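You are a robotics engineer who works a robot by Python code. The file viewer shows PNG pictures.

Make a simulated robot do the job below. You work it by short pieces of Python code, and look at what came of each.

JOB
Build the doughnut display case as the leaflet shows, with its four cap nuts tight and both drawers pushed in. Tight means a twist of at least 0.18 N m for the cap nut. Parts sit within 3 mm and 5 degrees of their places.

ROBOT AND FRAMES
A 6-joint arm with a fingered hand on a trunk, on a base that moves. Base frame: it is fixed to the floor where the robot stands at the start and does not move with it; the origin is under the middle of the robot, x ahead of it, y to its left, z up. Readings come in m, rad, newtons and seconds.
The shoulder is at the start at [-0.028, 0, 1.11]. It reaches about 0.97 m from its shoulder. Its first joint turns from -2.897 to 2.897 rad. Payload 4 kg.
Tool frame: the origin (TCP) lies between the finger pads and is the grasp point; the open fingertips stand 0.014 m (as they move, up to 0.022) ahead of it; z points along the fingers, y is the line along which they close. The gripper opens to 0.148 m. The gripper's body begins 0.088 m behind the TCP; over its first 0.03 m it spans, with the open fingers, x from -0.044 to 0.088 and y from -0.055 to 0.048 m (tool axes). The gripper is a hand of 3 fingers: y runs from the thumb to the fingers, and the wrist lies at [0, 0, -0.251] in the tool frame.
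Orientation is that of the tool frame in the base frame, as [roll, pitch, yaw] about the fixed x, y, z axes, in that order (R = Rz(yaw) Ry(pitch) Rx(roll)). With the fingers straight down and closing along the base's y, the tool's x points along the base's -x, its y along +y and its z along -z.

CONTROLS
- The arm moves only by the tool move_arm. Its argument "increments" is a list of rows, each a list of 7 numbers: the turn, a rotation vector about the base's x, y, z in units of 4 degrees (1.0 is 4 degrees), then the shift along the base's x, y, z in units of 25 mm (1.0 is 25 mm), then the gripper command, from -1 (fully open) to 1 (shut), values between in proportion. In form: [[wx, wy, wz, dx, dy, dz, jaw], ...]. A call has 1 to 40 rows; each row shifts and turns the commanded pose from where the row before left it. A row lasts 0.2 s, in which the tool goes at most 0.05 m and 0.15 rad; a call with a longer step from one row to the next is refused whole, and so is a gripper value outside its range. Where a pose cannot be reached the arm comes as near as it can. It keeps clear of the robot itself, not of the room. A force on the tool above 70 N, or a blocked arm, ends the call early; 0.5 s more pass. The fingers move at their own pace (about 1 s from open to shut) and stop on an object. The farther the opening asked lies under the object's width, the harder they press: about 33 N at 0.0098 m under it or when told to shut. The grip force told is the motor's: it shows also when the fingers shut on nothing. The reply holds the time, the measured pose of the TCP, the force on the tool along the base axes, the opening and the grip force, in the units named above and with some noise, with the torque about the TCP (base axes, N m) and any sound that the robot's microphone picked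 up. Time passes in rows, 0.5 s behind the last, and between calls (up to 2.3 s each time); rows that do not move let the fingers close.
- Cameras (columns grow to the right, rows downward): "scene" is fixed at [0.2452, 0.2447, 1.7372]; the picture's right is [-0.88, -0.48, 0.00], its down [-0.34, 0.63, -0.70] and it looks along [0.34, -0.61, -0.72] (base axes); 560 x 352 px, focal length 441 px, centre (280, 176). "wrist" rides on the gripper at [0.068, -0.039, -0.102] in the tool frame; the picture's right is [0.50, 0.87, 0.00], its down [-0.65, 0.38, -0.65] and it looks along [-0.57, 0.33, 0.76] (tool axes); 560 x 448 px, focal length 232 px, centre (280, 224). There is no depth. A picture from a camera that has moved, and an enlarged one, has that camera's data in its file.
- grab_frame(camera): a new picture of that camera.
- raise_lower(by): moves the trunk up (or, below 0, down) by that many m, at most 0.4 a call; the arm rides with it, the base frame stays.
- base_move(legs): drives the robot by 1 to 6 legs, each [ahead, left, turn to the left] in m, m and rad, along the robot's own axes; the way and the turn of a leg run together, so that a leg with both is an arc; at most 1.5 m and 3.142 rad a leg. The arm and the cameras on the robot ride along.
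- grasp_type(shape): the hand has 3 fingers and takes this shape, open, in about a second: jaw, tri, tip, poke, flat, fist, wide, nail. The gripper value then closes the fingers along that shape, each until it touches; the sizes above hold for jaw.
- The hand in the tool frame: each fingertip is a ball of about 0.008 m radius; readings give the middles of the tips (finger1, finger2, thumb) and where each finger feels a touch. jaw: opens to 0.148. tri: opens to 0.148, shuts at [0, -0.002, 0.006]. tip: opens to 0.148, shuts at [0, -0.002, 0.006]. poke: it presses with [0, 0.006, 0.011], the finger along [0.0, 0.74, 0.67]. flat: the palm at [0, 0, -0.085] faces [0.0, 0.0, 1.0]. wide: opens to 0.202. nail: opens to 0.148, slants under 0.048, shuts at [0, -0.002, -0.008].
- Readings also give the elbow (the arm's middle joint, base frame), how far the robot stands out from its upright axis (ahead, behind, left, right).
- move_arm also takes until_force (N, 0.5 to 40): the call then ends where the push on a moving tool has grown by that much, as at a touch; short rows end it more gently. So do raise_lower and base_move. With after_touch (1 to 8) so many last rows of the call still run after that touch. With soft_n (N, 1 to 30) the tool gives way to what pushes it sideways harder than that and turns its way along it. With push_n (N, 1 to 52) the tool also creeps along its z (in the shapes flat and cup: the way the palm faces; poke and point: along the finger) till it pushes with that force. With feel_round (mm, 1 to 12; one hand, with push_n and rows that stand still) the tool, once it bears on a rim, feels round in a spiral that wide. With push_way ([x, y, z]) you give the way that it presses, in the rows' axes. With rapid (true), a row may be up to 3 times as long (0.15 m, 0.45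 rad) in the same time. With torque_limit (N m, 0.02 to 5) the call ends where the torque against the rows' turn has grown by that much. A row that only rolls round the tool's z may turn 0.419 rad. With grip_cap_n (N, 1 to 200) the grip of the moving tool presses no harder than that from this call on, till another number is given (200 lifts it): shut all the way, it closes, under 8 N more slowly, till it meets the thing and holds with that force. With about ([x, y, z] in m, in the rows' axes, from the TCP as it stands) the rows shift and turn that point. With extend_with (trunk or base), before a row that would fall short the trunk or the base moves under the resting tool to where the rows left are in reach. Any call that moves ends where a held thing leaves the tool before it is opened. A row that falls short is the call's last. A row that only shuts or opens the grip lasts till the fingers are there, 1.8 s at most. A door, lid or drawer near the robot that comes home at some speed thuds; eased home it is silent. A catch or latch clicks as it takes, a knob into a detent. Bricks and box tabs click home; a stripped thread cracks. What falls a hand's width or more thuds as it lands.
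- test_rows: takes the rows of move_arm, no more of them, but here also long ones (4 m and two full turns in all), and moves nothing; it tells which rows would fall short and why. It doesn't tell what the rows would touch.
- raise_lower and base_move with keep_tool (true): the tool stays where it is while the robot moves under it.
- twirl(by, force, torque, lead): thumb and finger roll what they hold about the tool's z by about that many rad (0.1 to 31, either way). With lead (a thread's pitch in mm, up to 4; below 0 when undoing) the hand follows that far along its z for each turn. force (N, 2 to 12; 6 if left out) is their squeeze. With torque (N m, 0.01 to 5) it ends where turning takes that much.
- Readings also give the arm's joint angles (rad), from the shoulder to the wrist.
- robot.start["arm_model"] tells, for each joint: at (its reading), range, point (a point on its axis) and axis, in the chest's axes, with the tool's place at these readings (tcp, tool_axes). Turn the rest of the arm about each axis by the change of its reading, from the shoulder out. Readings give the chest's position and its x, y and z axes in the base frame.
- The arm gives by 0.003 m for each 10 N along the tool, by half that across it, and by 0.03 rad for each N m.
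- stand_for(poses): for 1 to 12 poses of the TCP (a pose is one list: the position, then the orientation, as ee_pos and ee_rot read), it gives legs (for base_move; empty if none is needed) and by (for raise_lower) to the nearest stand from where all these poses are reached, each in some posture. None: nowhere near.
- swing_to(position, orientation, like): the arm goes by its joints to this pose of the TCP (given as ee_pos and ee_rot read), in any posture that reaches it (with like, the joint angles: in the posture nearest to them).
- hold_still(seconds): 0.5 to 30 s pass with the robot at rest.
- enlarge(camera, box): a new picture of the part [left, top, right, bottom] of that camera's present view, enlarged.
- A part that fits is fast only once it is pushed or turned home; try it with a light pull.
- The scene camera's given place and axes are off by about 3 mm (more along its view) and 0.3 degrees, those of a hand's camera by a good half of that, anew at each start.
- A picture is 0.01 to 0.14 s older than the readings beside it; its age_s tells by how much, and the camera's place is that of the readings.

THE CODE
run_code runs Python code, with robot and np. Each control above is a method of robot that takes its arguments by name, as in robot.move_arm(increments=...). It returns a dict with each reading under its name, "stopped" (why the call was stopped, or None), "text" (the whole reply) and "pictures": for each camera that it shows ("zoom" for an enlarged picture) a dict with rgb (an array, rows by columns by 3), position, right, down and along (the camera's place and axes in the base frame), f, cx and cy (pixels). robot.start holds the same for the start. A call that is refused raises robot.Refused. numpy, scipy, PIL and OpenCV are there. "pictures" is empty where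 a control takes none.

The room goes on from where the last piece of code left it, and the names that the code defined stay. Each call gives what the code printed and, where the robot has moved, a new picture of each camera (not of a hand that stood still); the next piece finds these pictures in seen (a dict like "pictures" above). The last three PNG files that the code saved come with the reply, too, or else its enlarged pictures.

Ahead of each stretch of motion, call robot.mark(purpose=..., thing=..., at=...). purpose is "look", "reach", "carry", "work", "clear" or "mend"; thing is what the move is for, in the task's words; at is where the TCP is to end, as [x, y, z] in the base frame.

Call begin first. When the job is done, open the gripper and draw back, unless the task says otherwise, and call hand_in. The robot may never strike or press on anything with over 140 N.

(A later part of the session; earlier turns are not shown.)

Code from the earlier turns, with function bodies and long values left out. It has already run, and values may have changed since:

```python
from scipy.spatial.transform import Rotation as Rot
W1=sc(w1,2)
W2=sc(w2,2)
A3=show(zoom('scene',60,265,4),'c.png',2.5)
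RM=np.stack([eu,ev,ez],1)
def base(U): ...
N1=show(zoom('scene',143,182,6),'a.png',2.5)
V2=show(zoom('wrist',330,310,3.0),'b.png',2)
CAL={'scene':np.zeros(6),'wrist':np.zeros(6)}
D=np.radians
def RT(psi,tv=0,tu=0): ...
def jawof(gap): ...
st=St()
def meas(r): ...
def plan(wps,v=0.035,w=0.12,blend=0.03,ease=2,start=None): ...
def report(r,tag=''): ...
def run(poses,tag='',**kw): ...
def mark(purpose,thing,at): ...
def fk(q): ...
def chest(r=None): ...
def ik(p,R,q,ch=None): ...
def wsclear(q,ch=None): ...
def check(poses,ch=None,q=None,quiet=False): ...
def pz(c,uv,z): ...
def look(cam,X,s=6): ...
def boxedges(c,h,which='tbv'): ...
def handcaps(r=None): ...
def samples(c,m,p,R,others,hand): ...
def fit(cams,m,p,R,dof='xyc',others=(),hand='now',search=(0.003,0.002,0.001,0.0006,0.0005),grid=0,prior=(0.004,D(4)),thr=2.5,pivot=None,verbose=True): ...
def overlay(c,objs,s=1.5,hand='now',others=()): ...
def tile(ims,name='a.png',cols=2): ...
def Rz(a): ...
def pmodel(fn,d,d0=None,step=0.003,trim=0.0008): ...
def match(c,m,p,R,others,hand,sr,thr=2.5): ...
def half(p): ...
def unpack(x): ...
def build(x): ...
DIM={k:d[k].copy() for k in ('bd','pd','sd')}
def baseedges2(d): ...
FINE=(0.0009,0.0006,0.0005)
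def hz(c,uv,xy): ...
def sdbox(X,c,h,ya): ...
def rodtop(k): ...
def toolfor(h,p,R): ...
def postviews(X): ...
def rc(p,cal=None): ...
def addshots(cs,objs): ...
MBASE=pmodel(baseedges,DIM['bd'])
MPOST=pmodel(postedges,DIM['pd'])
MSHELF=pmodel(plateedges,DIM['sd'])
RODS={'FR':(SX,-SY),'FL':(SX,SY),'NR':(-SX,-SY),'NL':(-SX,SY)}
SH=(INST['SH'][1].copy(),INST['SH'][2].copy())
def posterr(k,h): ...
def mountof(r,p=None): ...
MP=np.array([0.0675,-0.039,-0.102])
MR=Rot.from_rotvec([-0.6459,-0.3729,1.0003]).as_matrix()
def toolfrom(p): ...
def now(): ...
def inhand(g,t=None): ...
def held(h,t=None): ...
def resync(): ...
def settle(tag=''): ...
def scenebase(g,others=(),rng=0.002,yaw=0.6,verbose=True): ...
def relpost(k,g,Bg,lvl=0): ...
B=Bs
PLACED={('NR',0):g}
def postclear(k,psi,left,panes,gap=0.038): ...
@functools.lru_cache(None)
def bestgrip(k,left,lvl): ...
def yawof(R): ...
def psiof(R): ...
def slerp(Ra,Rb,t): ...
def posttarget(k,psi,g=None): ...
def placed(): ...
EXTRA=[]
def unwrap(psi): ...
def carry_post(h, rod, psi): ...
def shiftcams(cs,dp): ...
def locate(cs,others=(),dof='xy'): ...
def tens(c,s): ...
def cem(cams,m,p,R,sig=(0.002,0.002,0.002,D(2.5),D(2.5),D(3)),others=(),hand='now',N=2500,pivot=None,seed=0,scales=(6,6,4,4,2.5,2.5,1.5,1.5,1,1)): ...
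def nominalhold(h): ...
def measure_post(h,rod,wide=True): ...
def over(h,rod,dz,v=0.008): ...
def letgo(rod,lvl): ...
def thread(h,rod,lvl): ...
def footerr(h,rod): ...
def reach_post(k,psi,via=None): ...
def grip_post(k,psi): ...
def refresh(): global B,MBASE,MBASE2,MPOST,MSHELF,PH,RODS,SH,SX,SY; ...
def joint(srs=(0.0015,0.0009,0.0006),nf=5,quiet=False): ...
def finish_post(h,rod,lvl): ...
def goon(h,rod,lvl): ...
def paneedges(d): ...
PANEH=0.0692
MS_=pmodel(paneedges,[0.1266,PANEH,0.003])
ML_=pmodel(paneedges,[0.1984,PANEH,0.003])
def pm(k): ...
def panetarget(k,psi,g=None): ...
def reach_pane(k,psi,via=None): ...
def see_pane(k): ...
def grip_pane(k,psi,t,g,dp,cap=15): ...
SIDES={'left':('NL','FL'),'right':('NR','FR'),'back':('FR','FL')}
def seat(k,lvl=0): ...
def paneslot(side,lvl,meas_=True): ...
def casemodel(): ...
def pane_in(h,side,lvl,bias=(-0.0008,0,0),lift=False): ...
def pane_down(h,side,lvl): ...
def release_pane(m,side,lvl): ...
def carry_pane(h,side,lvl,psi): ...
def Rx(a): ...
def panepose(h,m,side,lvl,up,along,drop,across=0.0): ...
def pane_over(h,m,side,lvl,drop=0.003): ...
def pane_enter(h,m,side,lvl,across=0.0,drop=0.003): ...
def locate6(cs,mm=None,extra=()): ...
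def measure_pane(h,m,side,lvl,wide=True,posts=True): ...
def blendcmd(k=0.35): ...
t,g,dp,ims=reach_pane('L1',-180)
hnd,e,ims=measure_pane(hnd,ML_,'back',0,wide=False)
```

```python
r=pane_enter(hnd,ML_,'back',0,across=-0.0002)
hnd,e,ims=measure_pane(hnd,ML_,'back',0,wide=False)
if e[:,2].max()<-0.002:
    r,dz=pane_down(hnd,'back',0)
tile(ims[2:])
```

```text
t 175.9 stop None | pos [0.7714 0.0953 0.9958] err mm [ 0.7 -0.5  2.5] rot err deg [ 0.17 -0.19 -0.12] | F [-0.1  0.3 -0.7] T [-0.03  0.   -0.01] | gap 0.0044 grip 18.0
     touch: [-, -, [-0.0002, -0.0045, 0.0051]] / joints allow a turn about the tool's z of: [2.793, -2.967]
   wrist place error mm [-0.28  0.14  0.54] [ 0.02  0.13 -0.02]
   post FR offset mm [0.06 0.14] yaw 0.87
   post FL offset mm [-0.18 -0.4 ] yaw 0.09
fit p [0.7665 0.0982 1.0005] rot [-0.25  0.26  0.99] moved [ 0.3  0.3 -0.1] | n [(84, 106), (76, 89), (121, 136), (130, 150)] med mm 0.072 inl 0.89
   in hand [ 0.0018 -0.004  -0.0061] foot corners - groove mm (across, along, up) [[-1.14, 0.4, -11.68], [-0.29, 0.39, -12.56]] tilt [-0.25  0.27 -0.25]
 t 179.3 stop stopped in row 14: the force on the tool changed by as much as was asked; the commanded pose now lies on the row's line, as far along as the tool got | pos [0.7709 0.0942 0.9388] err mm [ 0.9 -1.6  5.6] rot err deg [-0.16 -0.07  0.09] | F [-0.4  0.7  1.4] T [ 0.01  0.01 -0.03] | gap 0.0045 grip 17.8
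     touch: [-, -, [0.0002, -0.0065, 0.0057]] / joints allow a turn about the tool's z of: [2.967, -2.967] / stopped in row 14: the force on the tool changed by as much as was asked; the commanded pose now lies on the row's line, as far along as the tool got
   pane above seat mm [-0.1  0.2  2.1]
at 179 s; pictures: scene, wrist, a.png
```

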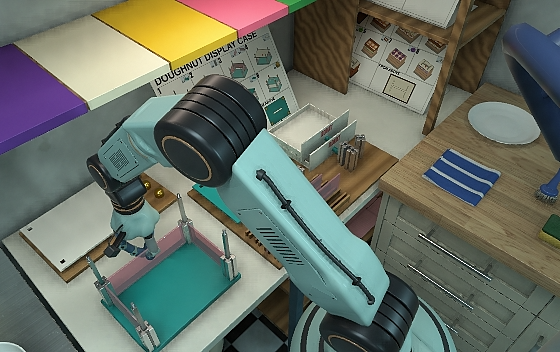

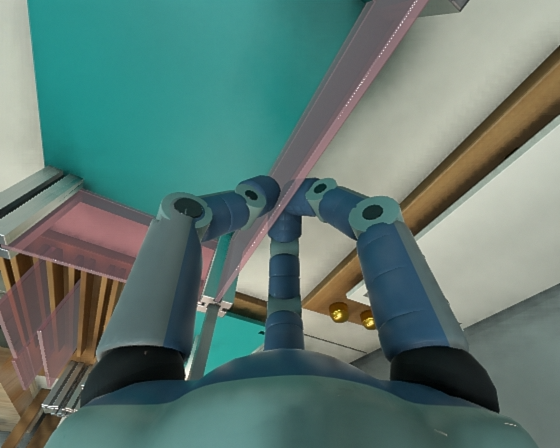

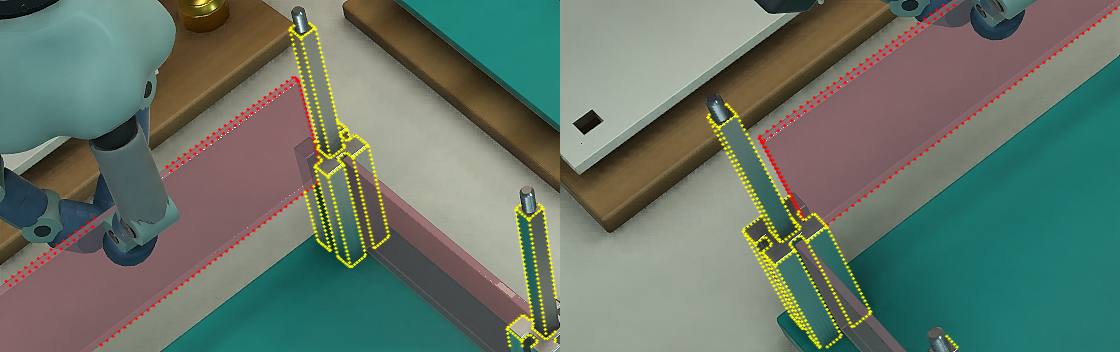

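```python
def toolray(u,v):
    dd=MR@np.array([(u-280)/231.5,(v-224)/231.5,1]); return MP+MR@CAL['wrist'][:3],dd
for nm,hs_ in dict(open=[(103,194),(115,136)],g11=[(85,194),(151,153)],g04=[(147,199),(219,181)],g022=[(163,203),(235,186)],shut=[(187,210),(252,194)]).items():
    out=[]
    for uv in hs_:
        o,dd=toolray(*uv); X=o+dd*(0.0105-o[0])/dd[0]; out.append(np.round(X[1:]*1000,1))
    print(nm,out)
cV2=rc(V2);cW2=rc(W2);cW1=rc(W1)
def shloc(X): return SH[1].T@(X-SH[0])
print('riser left',shloc(pz(cV2,(452,583),0.870)),shloc(pz(cV2,(472,586),0.870)))
print('riser right',shloc(pz(cW2,(770,720),0.870)),shloc(pz(cW1,(150,565),0.870)))
print('board corners',shloc(pz(rc(A3),(671,627),0.8598)),shloc(pz(rc(N1),(1231,706),0.8598)),shloc(pz(rc(A3),(187,123),0.869)),shloc(pz(rc(N1),(493,142),0.869)))
print('board top',hz(rc(A3),(664,602),pz(rc(A3),(671,627),0.8598)),hz(rc(N1),(1224,668),pz(rc(N1),(1231,706),0.8598)))
c1=look('wrist',SH[0]+SH[1]@[-0.085,0.05,-0.01],3); c2=look('wrist',SH[0]+SH[1]@[-0.085,-0.07,-0.01],4)
tile([overlay(c1,[(MSHELF,*SH)],1.3),overlay(c2,[(MSHELF,*SH)],1.3)])
```

```text
open [array([-66. , -47.3]), array([-77.2, -18. ])]
g11 [array([-69.1, -49.6]), array([-64.6, -18.3])]
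g04 [array([-56.1, -42.6]), array([-38. , -16.2])]
g022 [array([-51.6, -41.6]), array([-31. , -14.5])]
shut [array([-44.2, -40.5]), array([-22.7, -14.5])]
riser left [-0.0695  0.0607 -0.0222] [-0.074   0.0711 -0.0222]
riser right [-0.0661 -0.0684 -0.0222] [-0.0603 -0.0657 -0.0222]
board corners [-0.1044  0.1292 -0.0324] [-0.1047 -0.1983 -0.0324] [ 0.1049  0.1288 -0.0232] [ 0.1049 -0.1993 -0.0232]
board top (np.float64(0.8686548883846045), array([-0.0001, -0.0015])) (np.float64(0.8697046969439931), array([-0.0002, -0.0004]))
at 179 s; pictures: a.png
```

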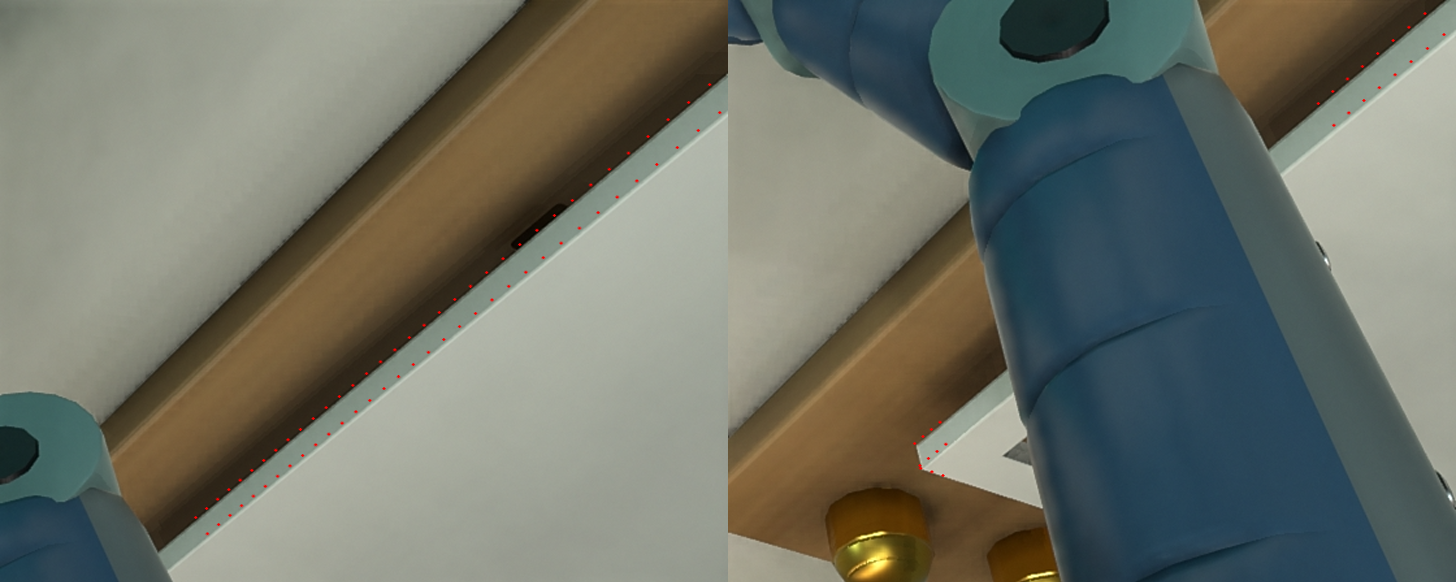

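```python
GAPS=[0.004,0.022,0.040,0.110,0.148]
H1R=[44.2,51.6,56.1,69.1,66.0];H1Z=[-40.5,-41.6,-42.6,-49.6,-47.3];H2R=[22.7,31,38,64.6,77.2];H2Z=[-14.5,-14.5,-16.2,-18.3,-18]
FAZ=[np.array([.866,.5,0]),np.array([-.866,.5,0]),np.array([0,-1.,0])]
def handsph(gap):
    f=lambda a:np.interp(gap,GAPS,a)/1000; S=[];N=[]
    for i,e in enumerate(FAZ):
        J=[e*0.036+[0,0,-0.092],e*f(H1R)+[0,0,f(H1Z)],e*f(H2R)+[0,0,f(H2Z)],e*(gap/2+0.008)+[0,0,0.006]]
        for k in range(3):
            for s in np.linspace(0,1,7): S.append([*(J[k]+(J[k+1]-J[k])*s),0.008 if k==2 else 0.0095]);N.append('f%d.%d'%(i,k))
    for z,r_,nm in [(-0.090,0.048,'body'),(-0.105,0.048,'body'),(-0.12,0.048,'body'),(-0.135,0.045,'body'),(-0.15,0.036,'flange'),(-0.165,0.043,'block'),(-0.19,0.043,'block'),(-0.21,0.043,'block')]:
        for a in np.linspace(0,2*np.pi,28,endpoint=False): S.append([(r_-0.002)*np.cos(a),(r_-0.002)*np.sin(a),z,0.002]);N.append(nm)
    for rr_ in (0,0.015,0.03):
        for a in np.linspace(0,2*np.pi,10,endpoint=False): S.append([rr_*np.cos(a),rr_*np.sin(a),-0.090,0.002]);N.append('palm')
    S+=[[0,0,-0.251,0.053],[0.075,-0.043,-0.111,0.019],[0.055,-0.032,-0.122,0.01],[0.04,-0.023,-0.128,0.01]];N+=['wrist','cam','cam','cam']
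    return np.array(S),np.array(N)
def world(plate=None,top=False):
    W={'table':([0.822,-0.35,0.84],np.eye(3),[0.284,0.658,0.0198]),'board':(SH[0]+SH[1]@[0,-0.035,-0.0273],SH[1],[0.105,0.164,0.005]),'wall':([1.21,0,1.0],np.eye(3),[0.1,1,1]),'wshelf':([0.965,0,1.289],np.eye(3),[0.144,1,0.013]),
       'base':(B[0]+[0,0,-0.0075],B[1],[0.089,0.125,0.0075])}
    for s in (-1,1): W['riser%d'%s]=(SH[0]+SH[1]@[0,s*0.068,-0.014],SH[1],[0.072,0.007,0.0085])
    for k in RODS: W['rod'+k]=(B[0]+B[1]@[*RODS[k],0.082],B[1],[0.004,0.004,0.082])
    for (k,l),g in PLACED.items(): W['post%s%d'%(k,l)]=(g[0]-[0,0,0.035],g[1],[0.012,0.012,0.035])
    for i,(m,p,R) in enumerate(EXTRA): W['x%d'%i]=(p+R@m['boxes'][0][0],R,m['boxes'][0][1])
    if plate is not None: W['plate']=(plate[0]+plate[1]@[0,0,-0.0028],plate[1],[0.0892,0.125,0.0028])
    return W
def clearance(p,R,gap,W,n=3):
    S,N=handsph(gap); X=S[:,:3]@R.T+p; out=[]
    for k,(c,Rb,h_) in W.items():
        Y=np.abs((X-np.array(c))@Rb)-np.array(h_); dd=np.linalg.norm(np.maximum(Y,0),axis=1)+np.minimum(Y.max(1),0)-S[:,3]; j=dd.argmin(); out.append((round(float(dd[j])*1000,1),k,str(N[j])))
    return sorted(out)[:n]
def gapof(j): return (1-j)*0.074
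YS=D(yawof(SH[1]))
def Rhook(alpha,yaw=None): return Rz(YS if yaw is None else yaw)@RT(-120,-(90-alpha))
def hookpose(x,z,alpha,gap,y=0.0):
    """finger2's tip centre at x (plate frame, from its middle) and height z"""
    R=Rhook(alpha); tip=SH[0]+SH[1]@[x,y,0]; tip[2]=z
    return tip-R@(FAZ[1]*(gap/2+0.008)+[0,0,0.006]),R,jawof(gap)
W=world(SH)
for x,z,al,gp_ in [(-0.103,0.90,50,0.03),(-0.101,0.8785,42,0.03),(-0.101,0.8785,40,0.03),(-0.095,0.878,40,0.028),(-0.089,0.878,38,0.026),(-0.08,0.878,35,0.024),(-0.07,0.878,33,0.024),(-0.06,0.878,31,0.024),(-0.05,0.878,30,0.024)]:
    p,R,j=hookpose(x,z,al,gp_); print(x,z,al,gp_,p,clearance(p,R,gp_,W,4))
print(Rhook(0,0))
p,R,j=hookpose(-0.101,0.8785,40,0.03)
for q in ([1.3,0.3,0,2,0.2,-0.4,2.3],[1.3,0.3,0,2,2.4,0.4,0],[1.3,0.3,0,2,-2.4,0.4,-1]): print(ik(p,R,q))
```

```text
-0.103 0.9 50 0.03 [0.9057 0.122  0.9194] [(7.8, 'plate', 'f1.2'), (22.1, 'board', 'f1.2'), (32.2, 'table', 'f1.2'), (46.5, 'riser-1', 'f0.2')]
-0.101 0.8785 42 0.03 [0.9049 0.122  0.8996] [(0.6, 'board', 'f1.2'), (3.9, 'plate', 'f0.2'), (10.7, 'table', 'f1.2'), (37.0, 'riser-1', 'f0.2')]
-0.101 0.8785 40 0.03 [0.9041 0.1219 0.9   ] [(0.6, 'board', 'f1.2'), (4.7, 'plate', 'f0.2'), (10.7, 'table', 'f1.2'), (37.5, 'riser-1', 'f0.2')]
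-0.095 0.878 40 0.028 [0.9095 0.1223 0.8987] [(0.1, 'board', 'f1.2'), (2.4, 'plate', 'f1.2'), (10.2, 'table', 'f1.2'), (37.0, 'riser-1', 'f0.2')]
-0.089 0.878 38 0.026 [0.9141 0.1226 0.8982] [(0.1, 'board', 'f1.2'), (0.6, 'plate', 'f1.2'), (10.2, 'table', 'f1.2'), (37.2, 'riser-1', 'f0.2')]
-0.08 0.878 35 0.024 [0.9215 0.123  0.8978] [(-0.1, 'plate', 'f1.2'), (0.1, 'board', 'f1.2'), (9.8, 'table', 'f1.0'), (37.4, 'riser-1', 'f0.1')]
-0.07 0.878 33 0.024 [0.9308 0.1236 0.898 ] [(-1.0, 'plate', 'f1.1'), (-0.8, 'board', 'f1.1'), (7.8, 'table', 'f1.0'), (37.3, 'riser-1', 'f0.1')]
-0.06 0.878 31 0.024 [0.94   0.1242 0.8982] [(-3.1, 'board', 'f1.1'), (-1.5, 'plate', 'f1.1'), (5.8, 'table', 'f1.0'), (37.3, 'riser-1', 'f0.1')]
-0.05 0.878 30 0.024 [0.9497 0.1249 0.8983] [(-4.7, 'board', 'f1.0'), (-1.0, 'plate', 'f1.1'), (4.8, 'table', 'f1.0'), (37.3, 'riser-1', 'f0.1')]
[[ 0.    -0.     1.   ]
 [-0.5   -0.866  0.   ]
 [ 0.866 -0.5   -0.   ]]
(array([ 1.1813,  0.659 ,  0.    ,  2.0444,  0.2415, -0.4695,  2.1496]), np.float64(2.4926703043512943e-08))
(array([ 1.1854,  0.6537,  0.    ,  2.0904,  2.8623,  0.5088, -0.9684]), np.float64(0.16068553120847764))
(array([ 1.1814,  0.659 ,  0.    ,  2.0447, -2.8623,  0.4699, -0.9916]), np.float64(0.01223427585663293))
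at 179 s; pictures: none, as the robot has not moved
```

```python
EXTRA.append((ML_,*paneslot('back',0)))
W=world(SH); Wn={k:v for k,v in W.items() if k not in ('plate','board','table') }
for x,z,al,gp_ in [(-0.103,0.90,50,0.03),(-0.103,0.8785,45,0.03),(-0.101,0.8785,42,0.03),(-0.101,0.8785,40,0.03),(-0.095,0.878,40,0.028),(-0.089,0.878,38,0.026),(-0.08,0.878,36,0.024),(-0.07,0.88,33,0.024),(-0.06,0.884,31,0.024),(-0.04,0.892,28,0.024),(-0.02,0.898,25,0.024),(0.012,0.902,22,0.022)]:
    p,R,j=hookpose(x,z,al,gp_); q,e=ik(p,R,[1.3,0.3,0,2,0.2,-0.4,2.3]); print(x,z,al,p,clearance(p,R,gp_,Wn,2),clearance(p,R,gp_,{k:W[k] for k in ('board','table')},1),np.round(q,2))
def platepose(tip,slide=0.0):
    """plate resting on the risers' rear ends and on a fingertip ball at `tip` (plate frame x, z)"""
    rx,rz=0.072,0.8866; d=np.array([tip[0]-rx,tip[1]-rz]); L=np.linalg.norm(d); b=np.arctan2(d[1],-d[0])+np.arcsin(0.008/L)
    depth=(0.0892+rx-slide)-np.sqrt(L*L-0.008**2); return np.degrees(b),depth
for tip in [(-0.08,0.878),(-0.07,0.88),(-0.06,0.884),(-0.04,0.892),(-0.02,0.898),(0.012,0.902)]: print(tip,platepose(tip),platepose(tip,0.028))
```

```text
-0.103 0.9 50 [0.9057 0.122  0.9194] [(42.2, 'x2', 'body'), (46.5, 'riser-1', 'f0.2')] [(22.1, 'board', 'f1.2')] [ 1.21  0.59  0.    1.94  0.31 -0.13  2.05]
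-0.103 0.8785 45 [0.904  0.1219 0.899 ] [(18.4, 'x2', 'body'), (36.6, 'riser-1', 'f0.2')] [(0.6, 'board', 'f1.2')] [ 1.19  0.64  0.    2.    0.24 -0.32  2.14]
-0.101 0.8785 42 [0.9049 0.122  0.8996] [(14.6, 'x2', 'body'), (37.0, 'riser-1', 'f0.2')] [(0.6, 'board', 'f1.2')] [ 1.19  0.65  0.    2.02  0.24 -0.41  2.14]
-0.101 0.8785 40 [0.9041 0.1219 0.9   ] [(9.7, 'x2', 'body'), (37.5, 'riser-1', 'f0.2')] [(0.6, 'board', 'f1.2')] [ 1.18  0.66  0.    2.04  0.24 -0.47  2.15]
-0.095 0.878 40 [0.9095 0.1223 0.8987] [(12.0, 'x2', 'body'), (37.0, 'riser-1', 'f0.2')] [(0.1, 'board', 'f1.2')] [ 1.18  0.67  0.    2.03  0.24 -0.46  2.15]
-0.089 0.878 38 [0.9141 0.1226 0.8982] [(12.1, 'x2', 'body'), (37.2, 'riser-1', 'f0.2')] [(0.1, 'board', 'f1.2')] [ 1.18  0.69  0.    2.03  0.24 -0.51  2.15]
-0.08 0.878 36 [0.9218 0.1231 0.8977] [(16.2, 'x2', 'block'), (37.3, 'riser-1', 'f0.1')] [(0.1, 'board', 'f1.2')] [ 1.18  0.71  0.    2.01  0.24 -0.56  2.15]
-0.07 0.88 33 [0.9308 0.1236 0.9   ] [(10.4, 'x2', 'block'), (38.7, 'riser-1', 'f0.1')] [(1.2, 'board', 'f1.1')] [ 1.18  0.73  0.    2.    0.25 -0.62  2.15]
-0.06 0.884 31 [0.94   0.1242 0.9042] [(12.5, 'x2', 'block'), (41.2, 'riser-1', 'f0.2')] [(2.9, 'board', 'f1.1')] [ 1.18  0.74  0.    1.99  0.25 -0.65  2.15]
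-0.04 0.892 28 [0.9589 0.1255 0.9125] [(20.5, 'x2', 'block'), (40.0, 'rodFL', 'wrist')] [(6.7, 'board', 'f1.0')] [ 1.19  0.77  0.    1.94  0.25 -0.68  2.14]
-0.02 0.898 25 [0.9778 0.1267 0.9187] [(25.0, 'x2', 'block'), (36.9, 'rodFL', 'wrist')] [(9.7, 'board', 'f1.0')] [ 1.19  0.8   0.    1.89  0.25 -0.72  2.13]
0.012 0.902 22 [1.0083 0.1287 0.9219] [(19.9, 'x2', 'wrist'), (35.1, 'rodFL', 'wrist')] [(10.2, 'board', 'f1.0')] [ 1.2   0.85  0.    1.79  0.25 -0.72  2.12]
(-0.08, 0.878) (np.float64(-0.2261428875055769), np.float64(0.009167240372346092)) (np.float64(-0.2261428875055769), np.float64(-0.018832759627653906))
(-0.07, 0.88) (np.float64(0.5650266154927894), np.float64(0.019271990079477247)) (np.float64(0.5650266154927894), np.float64(-0.00872800992052275))
(-0.06, 0.884) (np.float64(2.3455188223335353), np.float64(0.02941699654356028)) (np.float64(2.3455188223335353), np.float64(0.0014169965435602838))
(-0.04, 0.892) (np.float64(6.851620574961791), np.float64(0.04935564386165926)) (np.float64(6.851620574961791), np.float64(0.021355643861659265))
(-0.02, 0.898) (np.float64(12.014272702209873), np.float64(0.06884221743675308)) (np.float64(12.014272702209873), np.float64(0.04084221743675308))
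(0.012, 0.902) (np.float64(21.815494368082806), np.float64(0.09977394689547442)) (np.float64(21.815494368082806), np.float64(0.07177394689547442))
at 179 s; pictures: none, as the robot has not moved
```

```python
resync()
pu=st.p+[-0.005,0,0.065]; qa,e=ik(pu,st.R,st.r['joint angles'])
pe,Re,je=hookpose(-0.108,0.905,45,0.028); qb,e=ik(pe,Re,[1.2,0.6,0,1.95,0.28,-0.2,2.1]); print(qa,qb,e)
c,C=chest()
for s in np.linspace(0,1,11):
    q=qa+(qb-qa)*s; P_,R_,_,_=fk(q); p=C@P_+c; print(round(s,1),p,clearance(p,C@R_,0.028,W,2),round(wsclear(q),3))
```

```text
[1.3076 0.393  0.     1.784  0.1968 0.9562 0.0742] [ 1.1987  0.5768  0.      2.0231  0.2634 -0.28    2.1083] 2.9593587512381073e-06
0.0 [0.7656 0.096  1.0043] [(0.6, 'wshelf', 'wrist'), (46.9, 'x2', 'f1.2')] 0.018
0.1 [0.7833 0.1002 0.9881] [(11.0, 'wshelf', 'wrist'), (29.6, 'x2', 'f2.2')] 0.029
0.2 [0.8003 0.1041 0.9736] [(17.3, 'x2', 'f2.2'), (23.9, 'wshelf', 'wrist')] 0.042
0.3 [0.8164 0.1076 0.9611] [(22.9, 'x2', 'f2.2'), (29.5, 'rodFL', 'cam')] 0.056
0.4 [0.8317 0.1107 0.9504] [(28.6, 'x2', 'f2.1'), (43.0, 'rodFL', 'cam')] 0.066
0.5 [0.846  0.1134 0.9416] [(36.8, 'x2', 'f1.0'), (43.9, 'postFL0', 'f2.0')] 0.078
0.6 [0.8591 0.1157 0.9347] [(33.6, 'x2', 'f1.0'), (44.9, 'plate', 'f0.2')] 0.09
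0.7 [0.871  0.1177 0.9296] [(34.2, 'x2', 'f1.0'), (36.9, 'plate', 'f0.2')] 0.101
0.8 [0.8815 0.1193 0.9262] [(28.1, 'plate', 'f2.2'), (34.6, 'x2', 'f1.0')] 0.112
0.9 [0.8906 0.1205 0.9247] [(23.0, 'plate', 'f1.2'), (30.2, 'board', 'f1.2')] 0.122
1.0 [0.8983 0.1215 0.9249] [(14.8, 'plate', 'f1.2'), (27.3, 'board', 'f1.2')] 0.132
at 179 s; pictures: none, as the robot has not moved
```

```python
mark('clear','pane',pu)
j=jawof(0.028)
r=run([(st.p,st.R,j)]*2+plan([(st.p+[0,0,0.025],None,j),(pu+[-0.003,0,-0.005],None,j)],v=0.025,ease=1,start=(st.p,st.R,j)))
def swing(p,R,like=None):
    kw={} if like is None else dict(like=[float(x) for x in like])
    r=robot.swing_to(position=[float(x) for x in base(p)],orientation=[float(x) for x in Rot.from_matrix(RM@R).as_euler('xyz')],**kw)
    st.p,st.R,st.r=np.array(p),R,r; report(r); print(r['joint angles']); return r
mark('reach','shelf plate',pe)
r=swing(pe,Re,qb)
cs=[look('wrist',SH[0]+SH[1]@[x,y,0],3) for x,y in ((-0.089,0),(0.072,0.108),(0.072,-0.108),(-0.07,0.09))]
g=cem(cs,MSHELF,*SH,sig=(0.0015,0.0015,0.0015,D(.2),D(.2),D(.2))); g=fit(cs,MSHELF,*g,dof='xyzabc',search=FINE,prior=(0.002,D(0.2)))
print('seen-map',(g[0]-SH[0])*1000)
tile([overlay(c,[(MSHELF,*g)],1.0) for c in cs[:2]]+[overlay(look('scene',SH[0]+SH[1]@[-0.1,0,0],5),[(MSHELF,*SH)],1.0)],cols=3)
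```

```text
t 181.8 stop None | pos [0.7638 0.0939 0.9984] err mm [ 1.2 -2.2 -0.9] rot err deg [-0.01 -0.    0.03] | F [-0.7  0.3  0.2] T [-0.01  0.02  0.  ] | gap 0.0288 grip 0.1
     joints allow a turn about the tool's z of: [2.793, -2.967]
 t 184.4 stop None | pos [0.8991 0.123  0.925 ] err mm [0.8 1.4 0.2] rot err deg [-0.07 -0.09  0.18] | F [ 0.5 -0.2 -0.6] T [0.03 0.02 0.01] | gap 0.0288 grip 0.0
[1.199, 0.579, 0.0, 2.023, 0.258, -0.283, 2.112]
fit p [0.9966 0.1278 0.8914] rot [ 0.01 -0.09  3.65] moved [ 0.   0.1 -0. ] | n [(17, 17), (37, 37), (37, 37), (25, 25)] med mm 0.052 inl 1.0
seen-map [ 1.7945  0.0238 -0.7674]
at 184 s; pictures: scene, wrist, a.png
```

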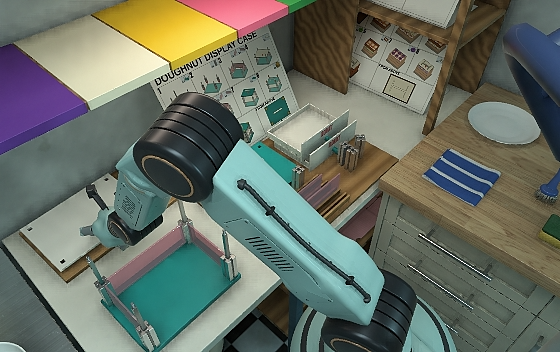

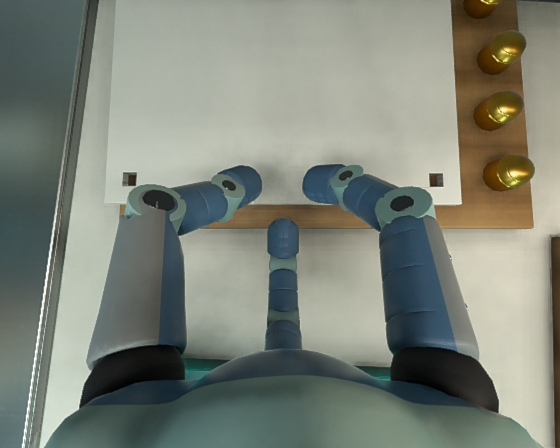

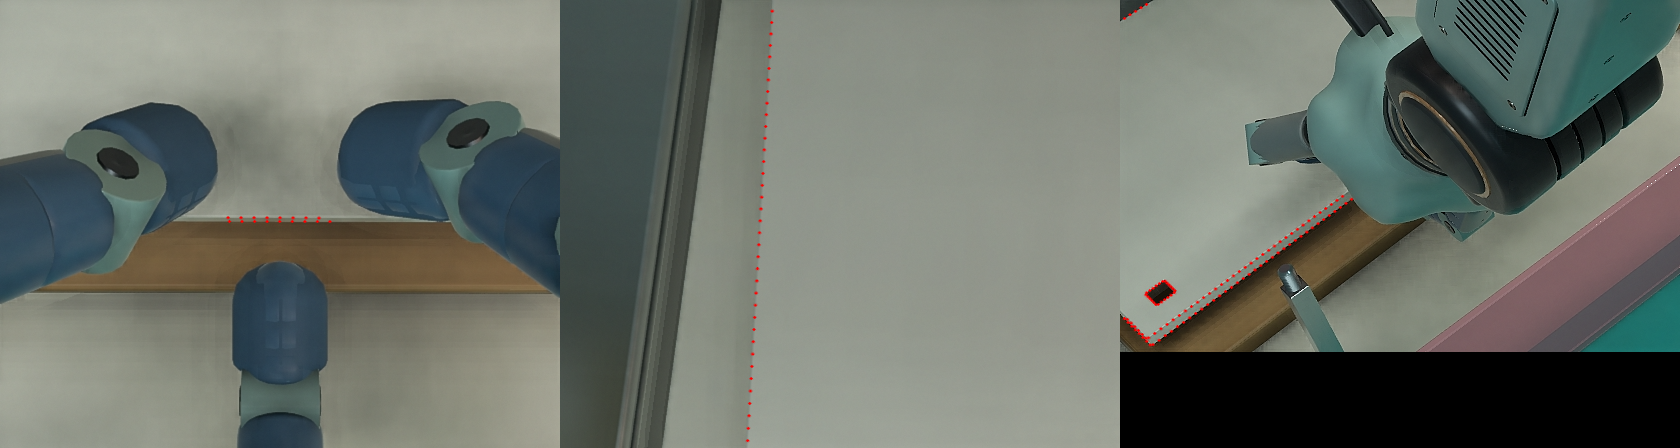

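```python
t=now(); st.p,st.R=t[0]-(g[0]-SH[0]),t[1]
a=hookpose(-0.1012,0.892,43,0.028); b=hookpose(-0.1012,0.8745,42,0.028)
r=run(plan([a,b],v=0.003,ease=1,blend=0.002),until_force=2)
def tipworld(i=1,r=None):
    r=r or st.r; p,R=meas(r); return p+R@np.array(r['fingertips'][i])
print('tip',tipworld(),shloc(tipworld()),r['fingertips'])
tile([overlay(look('wrist',tipworld(),4),[],1.0),overlay(look('scene',tipworld(),6),[],1.2)])
```

```text
t 187.2 stop stopped in row 12: the force on the tool changed by as much as was asked; the commanded pose now lies on the row's line, as far along as the tool got | pos [0.9068 0.1211 0.8993] err mm [ 2.7 -0.8  4.4] rot err deg [-0.01  0.59  0.05] | F [-0.2  0.4  1.5] T [0.   0.   0.01] | gap 0.029 grip 0.0
     touch: [-, [-0.0271, 0.0158, 0.0072], -] / joints allow a turn about the tool's z of: [0.873, -5.061] / stopped in row 12: the force on the tool changed by as much as was asked; the commanded pose now lies on the row's line, as far along as the tool got
tip [0.8972 0.1201 0.8797] [-0.0978 -0.0014 -0.0125] [[0.0193, 0.0101, 0.0063], [-0.0179, 0.0108, 0.0062], [0.0, -0.0218, 0.0052]]
at 187 s; pictures: scene, wrist, a.png
```

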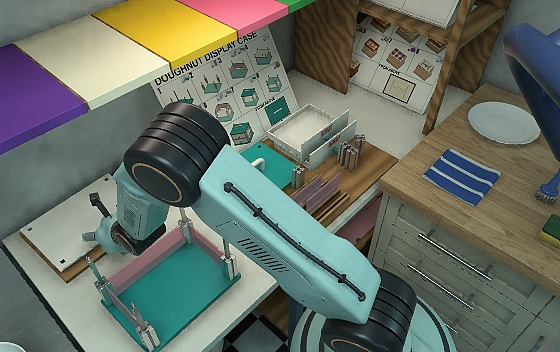

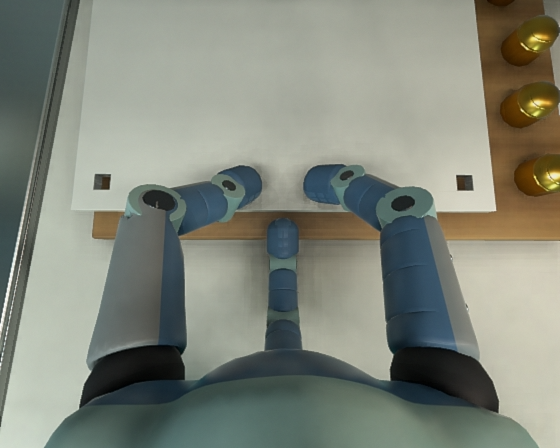

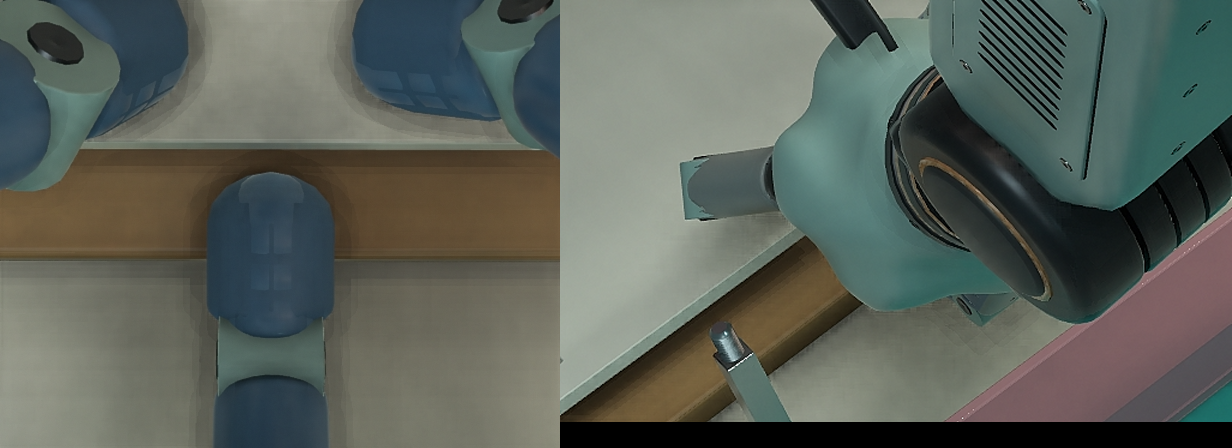

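```python
mark('work','shelf plate',hookpose(0.012,0.902,22,0.022)[0])
def fitshelf(g,sig=(0.004,0.001,0.001,D(.3),D(1.5),D(1)),wrist=True,show=True):
    cs=[look('scene',g[0]+g[1]@[x,y,0],4.5) for x,y in ((-0.06,0.1),(0.06,0.1),(0.06,-0.1),(-0.06,-0.1))]
    if wrist: cs+=[look('wrist',g[0]+g[1]@[x,y,0],2.5) for x,y in ((-0.04,0.1),(-0.04,-0.1),(0.06,0.1),(0.06,-0.1))]
    g=cem(cs,MSHELF,*g,sig=sig,scales=(12,12,8,8,6,4,4,2.5,2.5,1.5,1.5,1)); g=fit(cs,MSHELF,*g,dof='xyzabc',search=(0.0015,)+FINE)
    return g,cs
def plateinfo(g):
    e=g[0]+g[1]@[-0.0892,0,-0.0055]; f=g[0]+g[1]@[0.0892,0,-0.0055]; print('   near edge',shloc(e)[:2],round(e[2],4),'far edge',f,'tip',shloc(tipworld())[:2],round(tipworld()[2],4),'tip in plate frame',g[1].T@(tipworld()-g[0]))
Rn=Rhook(39); tipnow=st.p+st.R@(FAZ[1]*0.022+[0,0,0.006]); tp=tipnow+SH[1]@[0.009,0,0]-Rn@(FAZ[1]*0.022+[0,0,0.006])
r=run(plan([(tp,Rn,None)],v=0.0025,w=0.02,ease=0),until_force=4); print(r['fingertips'])
gS,cs=fitshelf(SH); plateinfo(gS)
tile([overlay(cs[0],[(MSHELF,*gS)],1.0),overlay(look('wrist',tipworld(),3),[(MSHELF,*gS)],1.0)])
```

```text
t 188.8 stop stopped in row 4: the force on the tool changed by as much as was asked; the commanded pose now lies on the row's line, as far along as the tool got | pos [0.9115 0.1243 0.9011] err mm [-3.   2.7  1.2] rot err deg [-0.25 -0.07  0.08] | F [-0.9 -1.4  3. ] T [-0.04  0.06  0.01] | gap 0.0284 grip 0.0
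     touch: [-, [-0.0289, 0.0173, 0.0029], -] / joints allow a turn about the tool's z of: [0.873, -5.061] / stopped in row 4: the force on the tool changed by as much as was asked; the commanded pose now lies on the row's line, as far along as the tool got
[[0.0193, 0.0101, 0.0063], [-0.0179, 0.0108, 0.0062], [0.0, -0.0218, 0.0052]]
fit p [0.9942 0.1277 0.8929] rot [-0.14  0.07  3.62] moved [-0.9 -0.3  0.2] | n [(245, 245), (265, 265), (43, 43), (17, 17), (50, 85), (50, 89), (45, 55), (50, 58)] med mm 0.089 inl 0.83
   near edge [-0.0898  0.    ] 0.8875 far edge [1.0832 0.1333 0.8872] tip [-0.0917  0.0014] 0.8809 tip in plate frame [-0.091   0.0014 -0.012 ]
at 189 s; pictures: scene, wrist, a.png
```

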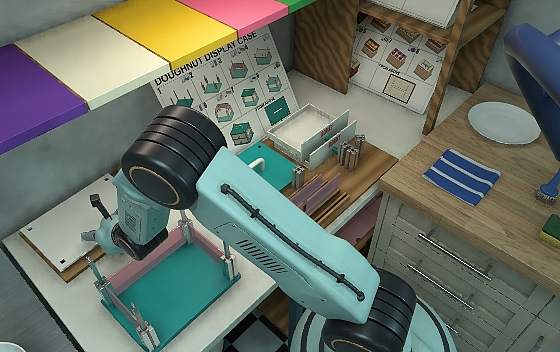

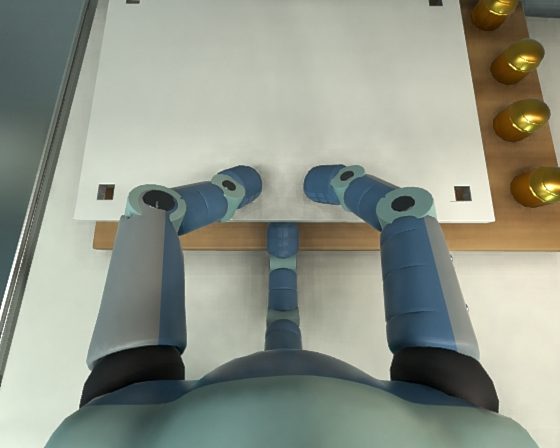

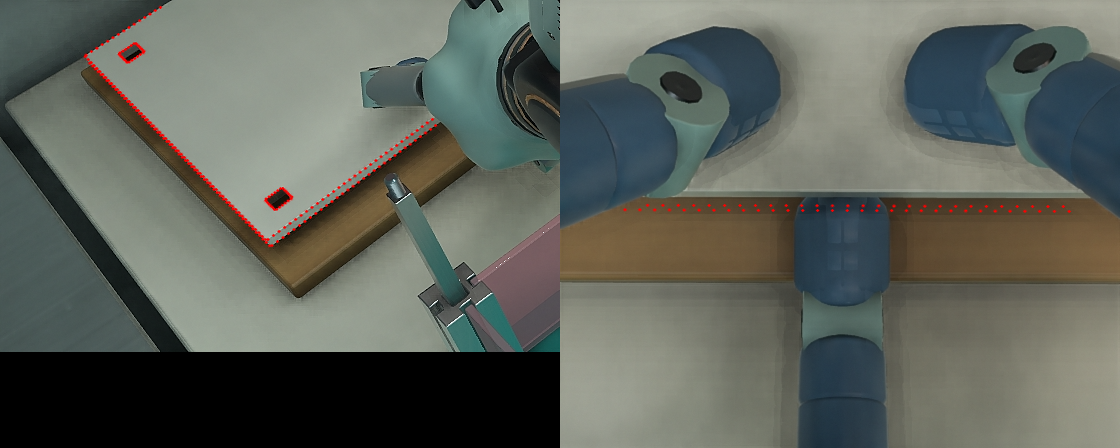

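```python
def tipmove(dx,dz,alpha,gap,start=None,dy=0.0):
    p,R,j=start or (st.p,st.R,st.j); tip=p+R@(FAZ[1]*(gapof(j)/2+0.008)+[0,0,0.006])+SH[1]@[dx,dy,dz]; Rn=Rhook(alpha)
    return tip-Rn@(FAZ[1]*(gap/2+0.008)+[0,0,0.006]),Rn,jawof(gap)
st.j=jawof(0.028)
r=run(plan([tipmove(0.011,0.0003,38,0.028,dy=-0.001)],v=0.0025,w=0.02,ease=0),until_force=7); print(r['fingertips'])
gS,cs=fitshelf(SH,wrist=False); plateinfo(gS)
tile([overlay(cs[0],[(MSHELF,*gS)],1.0),overlay(look('wrist',tipworld(),3),[(MSHELF,*gS)],1.0)])
```

```text
t 190.2 stop None | pos [0.9205 0.1218 0.9034] err mm [-1.6 -2.1  1.9] rot err deg [ 0.09  0.82 -0.38] | F [-5.2  1.2  6.8] T [ 0.03  0.31 -0.04] | gap 0.0294 grip 0.0
     touch: [-, [-0.0319, 0.0178, 0.0], -] / joints allow a turn about the tool's z of: [0.873, -5.061]
[[0.0193, 0.0101, 0.0063], [-0.0202, 0.0098, 0.0055], [0.0, -0.0218, 0.0052]]
fit p [0.9985 0.1268 0.8932] rot [ 0.14 -1.45  3.63] moved [-0.1 -0.4  0.2] | n [(214, 245), (240, 269), (42, 42), (18, 18)] med mm 0.125 inl 0.66
   near edge [-0.0854 -0.0011] 0.8854 far edge [1.0876 0.1325 0.89  ] tip [-0.0842  0.0005] 0.8825 tip in plate frame [-0.0881  0.0016 -0.0085]
at 190 s; pictures: scene, wrist, a.png
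```

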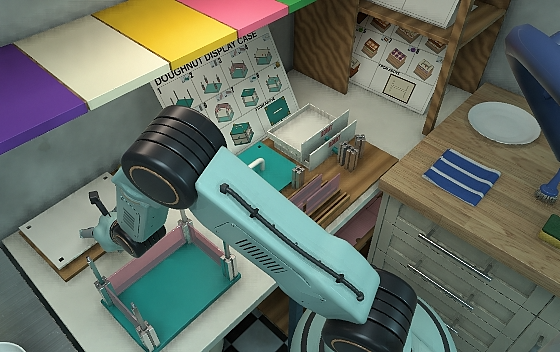

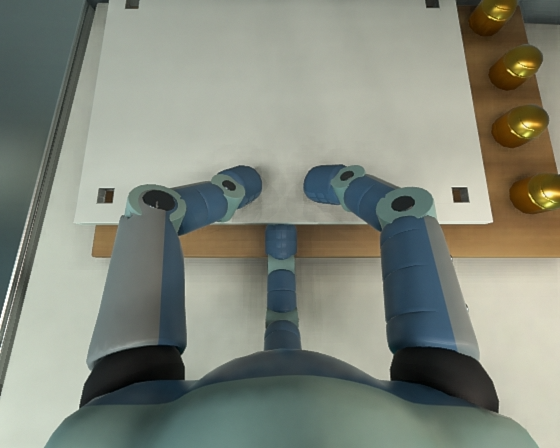

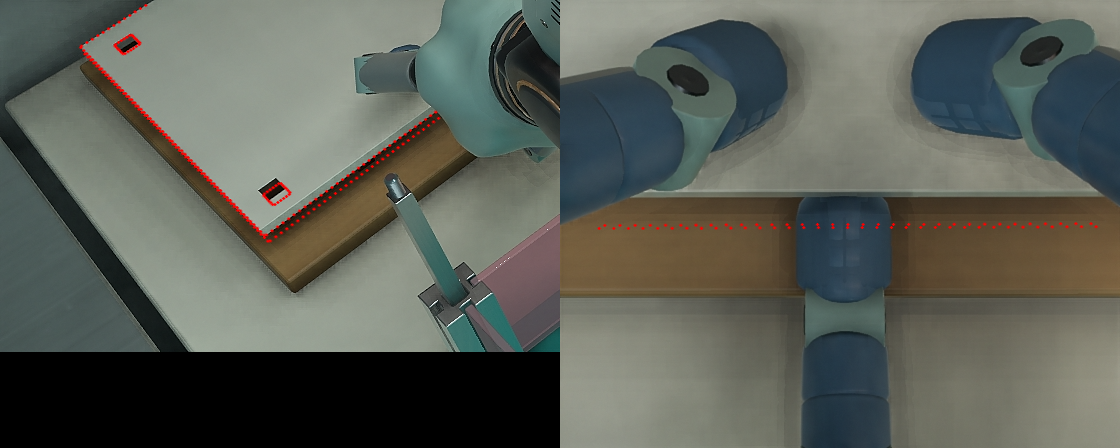

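```python
def onrisers(slide,beta,yaw=0.0,side=0.0):
    R=SH[1]@Rz(D(yaw))@Rot.from_euler('y',D(beta)).as_matrix(); piv=SH[0]+SH[1]@[0.072,side,-0.0055]
    return piv+R@[slide-0.072,0,0.0055],R
def fitshelf2(slide,beta,sx=0.004,sb=2,yaw=0,syaw=0.7,wrist=True):
    g=onrisers(slide,beta,yaw)
    cs=[look('scene',g[0]+g[1]@[x,y,0],4.5) for x,y in ((-0.06,0.1),(0.06,0.1),(0.06,-0.1),(-0.06,-0.1))]
    best=None
    for seed in range(3):
        g1=cem(cs,MSHELF,*g,sig=(sx,0.0015,0.0003,D(.3),D(sb),D(syaw)),pivot=[0.072-slide,0,-0.0055],scales=(14,10,8,6,4,4,2.5,2.5,1.5,1.5,1),seed=seed,N=2000)
        g1=fit(cs,MSHELF,*g1,dof='xyzabc',search=(0.0015,)+FINE,verbose=False); sc_=score(cs,MSHELF,*g1)
        if best is None or sc_>best[0]: best=(sc_,g1)
    g=best[1]; print('   score',round(best[0],2),'plate',g[0],np.round(np.degrees(Rot.from_matrix(SH[1].T@g[1]).as_rotvec()),2)); return g,cs
def score(cs,m,p,R,others=()):
    hand=handcaps(); n=0;k=0
    for c in cs:
        idx,uv,nn,z=samples(c,m,p,R,others,hand); n+=len(idx)
        mm=match(c,m,p,R,others,hand,0.0003,2.5)
        if mm is not None: k+=len(mm[0])
    return k/max(n,1)
gS,cs=fitshelf2(0.005,1); plateinfo(gS)
tile([overlay(cs[0],[(MSHELF,*gS)],1.0),overlay(look('wrist',tipworld(),3),[(MSHELF,*gS)],1.0)])
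```

```text
score 0.89 plate [0.9735 0.1289 0.9192] [-0.07  0.41 -0.28]
   near edge [-0.1104  0.0029] 0.9143 far edge [1.0625 0.1342 0.9131] tip [-0.0842  0.0005] 0.8825 tip in plate frame [-0.0628 -0.0022 -0.0371]
at 190 s; pictures: a.png
```

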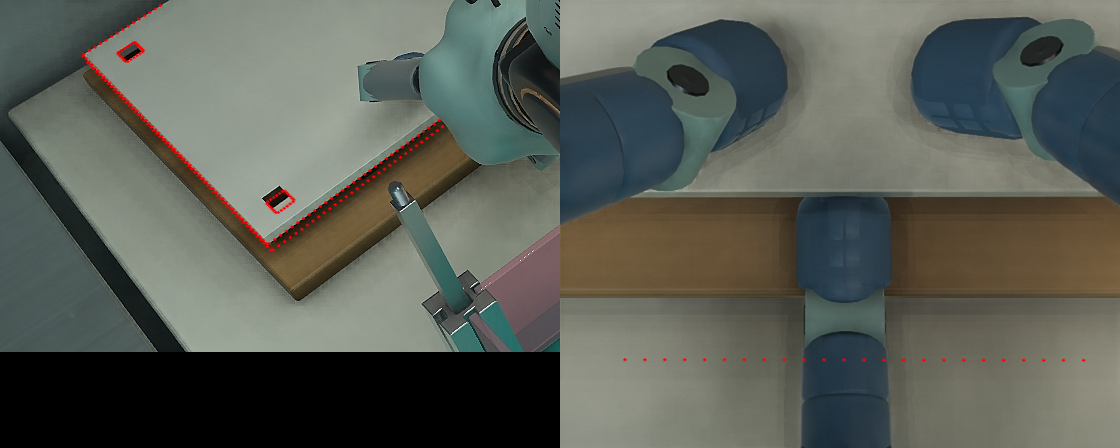

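```python
def holeedges(d):
    hx,hy,t,sx,sy,h=d; ed=[]
    for a,b in ((1,-1),(1,1),(-1,-1),(-1,1)): ed+=boxedges([a*sx,b*sy,0],[h,h,0],'t')
    return ed,[([0,0,-t/2],[hx,hy,t/2])]
MHOLES=pmodel(holeedges,DIM['sd'],step=0.0016)
def fitshelf2(slide,beta,sx=0.004,sb=1.5,yaw=0,syaw=0.7):
    g=onrisers(slide,beta,yaw); pv=[0.072-slide,0,-0.0055]
    cs=[look('scene',g[0]+g[1]@[x,y,0],5) for x,y in ((-0.07,0.108),(0.07,0.108),(0.07,-0.108),(-0.07,-0.108))]
    best=None
    for seed in range(4):
        g1=cem(cs,MHOLES,*g,sig=(sx,0.001,0.0002,D(.2),D(sb),D(syaw)),pivot=pv,scales=(14,10,8,6,4,4,2.5,2.5,1.5,1.5,1),seed=seed,N=2000)
        g1=fit(cs,MSHELF,*g1,dof='xybc',search=FINE,verbose=False,pivot=pv,prior=(0.0005,D(0.2))); sc_=score(cs,MHOLES,*g1)+score(cs,MSHELF,*g1)
        if best is None or sc_>best[0]: best=(sc_,g1)
    g=best[1]; print('   score',round(best[0],2),'plate',g[0],np.round(np.degrees(Rot.from_matrix(SH[1].T@g[1]).as_rotvec()),2)); return g,cs
gS,cs=fitshelf2(0.006,0.7); plateinfo(gS)
tile([overlay(cs[0],[(MSHELF,*gS)],1.0),overlay(cs[1],[(MSHELF,*gS)],1.0),overlay(look('wrist',tipworld(),2),[(MSHELF,*gS)],1.0)],cols=3)
```

```text
score 1.98 plate [1.002  0.1269 0.8923] [-0.03  0.07 -0.21]
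   near edge [-0.082 -0.001] 0.8869 far edge [1.091  0.1323 0.8867] tip [-0.0842  0.0005] 0.8825 tip in plate frame [-0.0913  0.0015 -0.0099]
at 190 s; pictures: a.png
```

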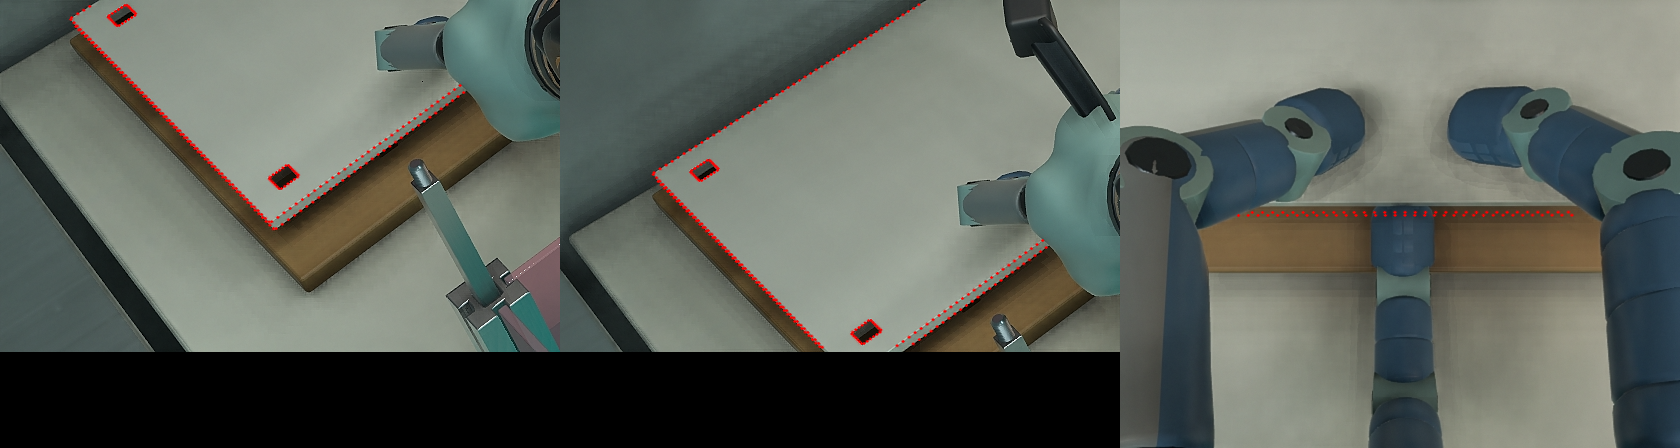

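```python
resync(); st.j=jawof(0.028)
a=tipmove(-0.003,0.0005,50,0.042)
print(clearance(a[0],a[1],0.042,world(gS),4)); check(plan([a],v=0.004,w=0.04))
r=run(plan([a],v=0.004,w=0.04,ease=1)); print(r['fingertips'],tipworld())
r=run(plan([tipmove(0,-0.009,50,0.042)],v=0.002,ease=0),until_force=2); print(r['fingertips'])
def touchworld(i=1):
    p,R=meas(st.r); T=st.r.get('touch'); 
    if T and not isinstance(T[i],str) and T[i] is not None: X=p+R@np.array(T[i]); return np.r_[shloc(X)[:2],X[2]]
plateinfo(gS); print(st.r.get('touch'))
```

```text
[(-1.9, 'plate', 'f1.2'), (4.5, 'board', 'f1.2'), (14.6, 'table', 'f1.2'), (33.9, 'riser-1', 'f0.2')]
rows 7 ik err 0.0 wall shelf clear 0.104 q end [ 1.22  0.66  0.    1.86  0.29 -0.11  2.06] margin [1.64 1.38 0.   0.57 2.57 1.56 0.86]
 t 191.9 stop None | pos [0.929  0.1218 0.9052] err mm [ 1.9 -0.3 -0.4] rot err deg [-0.08 -0.67 -0.07] | F [ 0.7 -1.4  0.8] T [-0.01  0.02  0.07] | gap 0.0434 grip 0.1
     touch: [-, [-0.0323, 0.0185, 0.0112], -] / joints allow a turn about the tool's z of: [1.047, -5.061]
[[0.025, 0.014, 0.0066], [-0.0266, 0.0172, 0.0062], [0.0, -0.0292, 0.0062]] [0.9092 0.1189 0.8799]
 t 192.8 stop stopped in row 2: the force on the tool changed by as much as was asked; the commanded pose now lies on the row's line, as far along as the tool got | pos [0.9288 0.1219 0.9047] err mm [ 1.6 -0.2  8.1] rot err deg [-0.08 -0.67  0.05] | F [ 0.  -0.5  0.9] T [-0.01  0.02  0.  ] | gap 0.042 grip 0.0
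     touch: [-, [-0.0307, 0.0169, 0.0128], -] / joints allow a turn about the tool's z of: [1.047, -5.061] / stopped in row 2: the force on the tool changed by as much as was asked; the commanded pose now lies on the row's line, as far along as the tool got
[[0.025, 0.014, 0.0066], [-0.0279, 0.0143, 0.0069], [0.0, -0.0292, 0.0062]]
   near edge [-0.082 -0.001] 0.8869 far edge [1.091  0.1323 0.8867] tip [-0.0855 -0.0001] 0.8791 tip in plate frame [-0.0926  0.0009 -0.0133]
[None, [-0.0307, 0.0169, 0.0128], None]
at 193 s; pictures: scene, wrist
```

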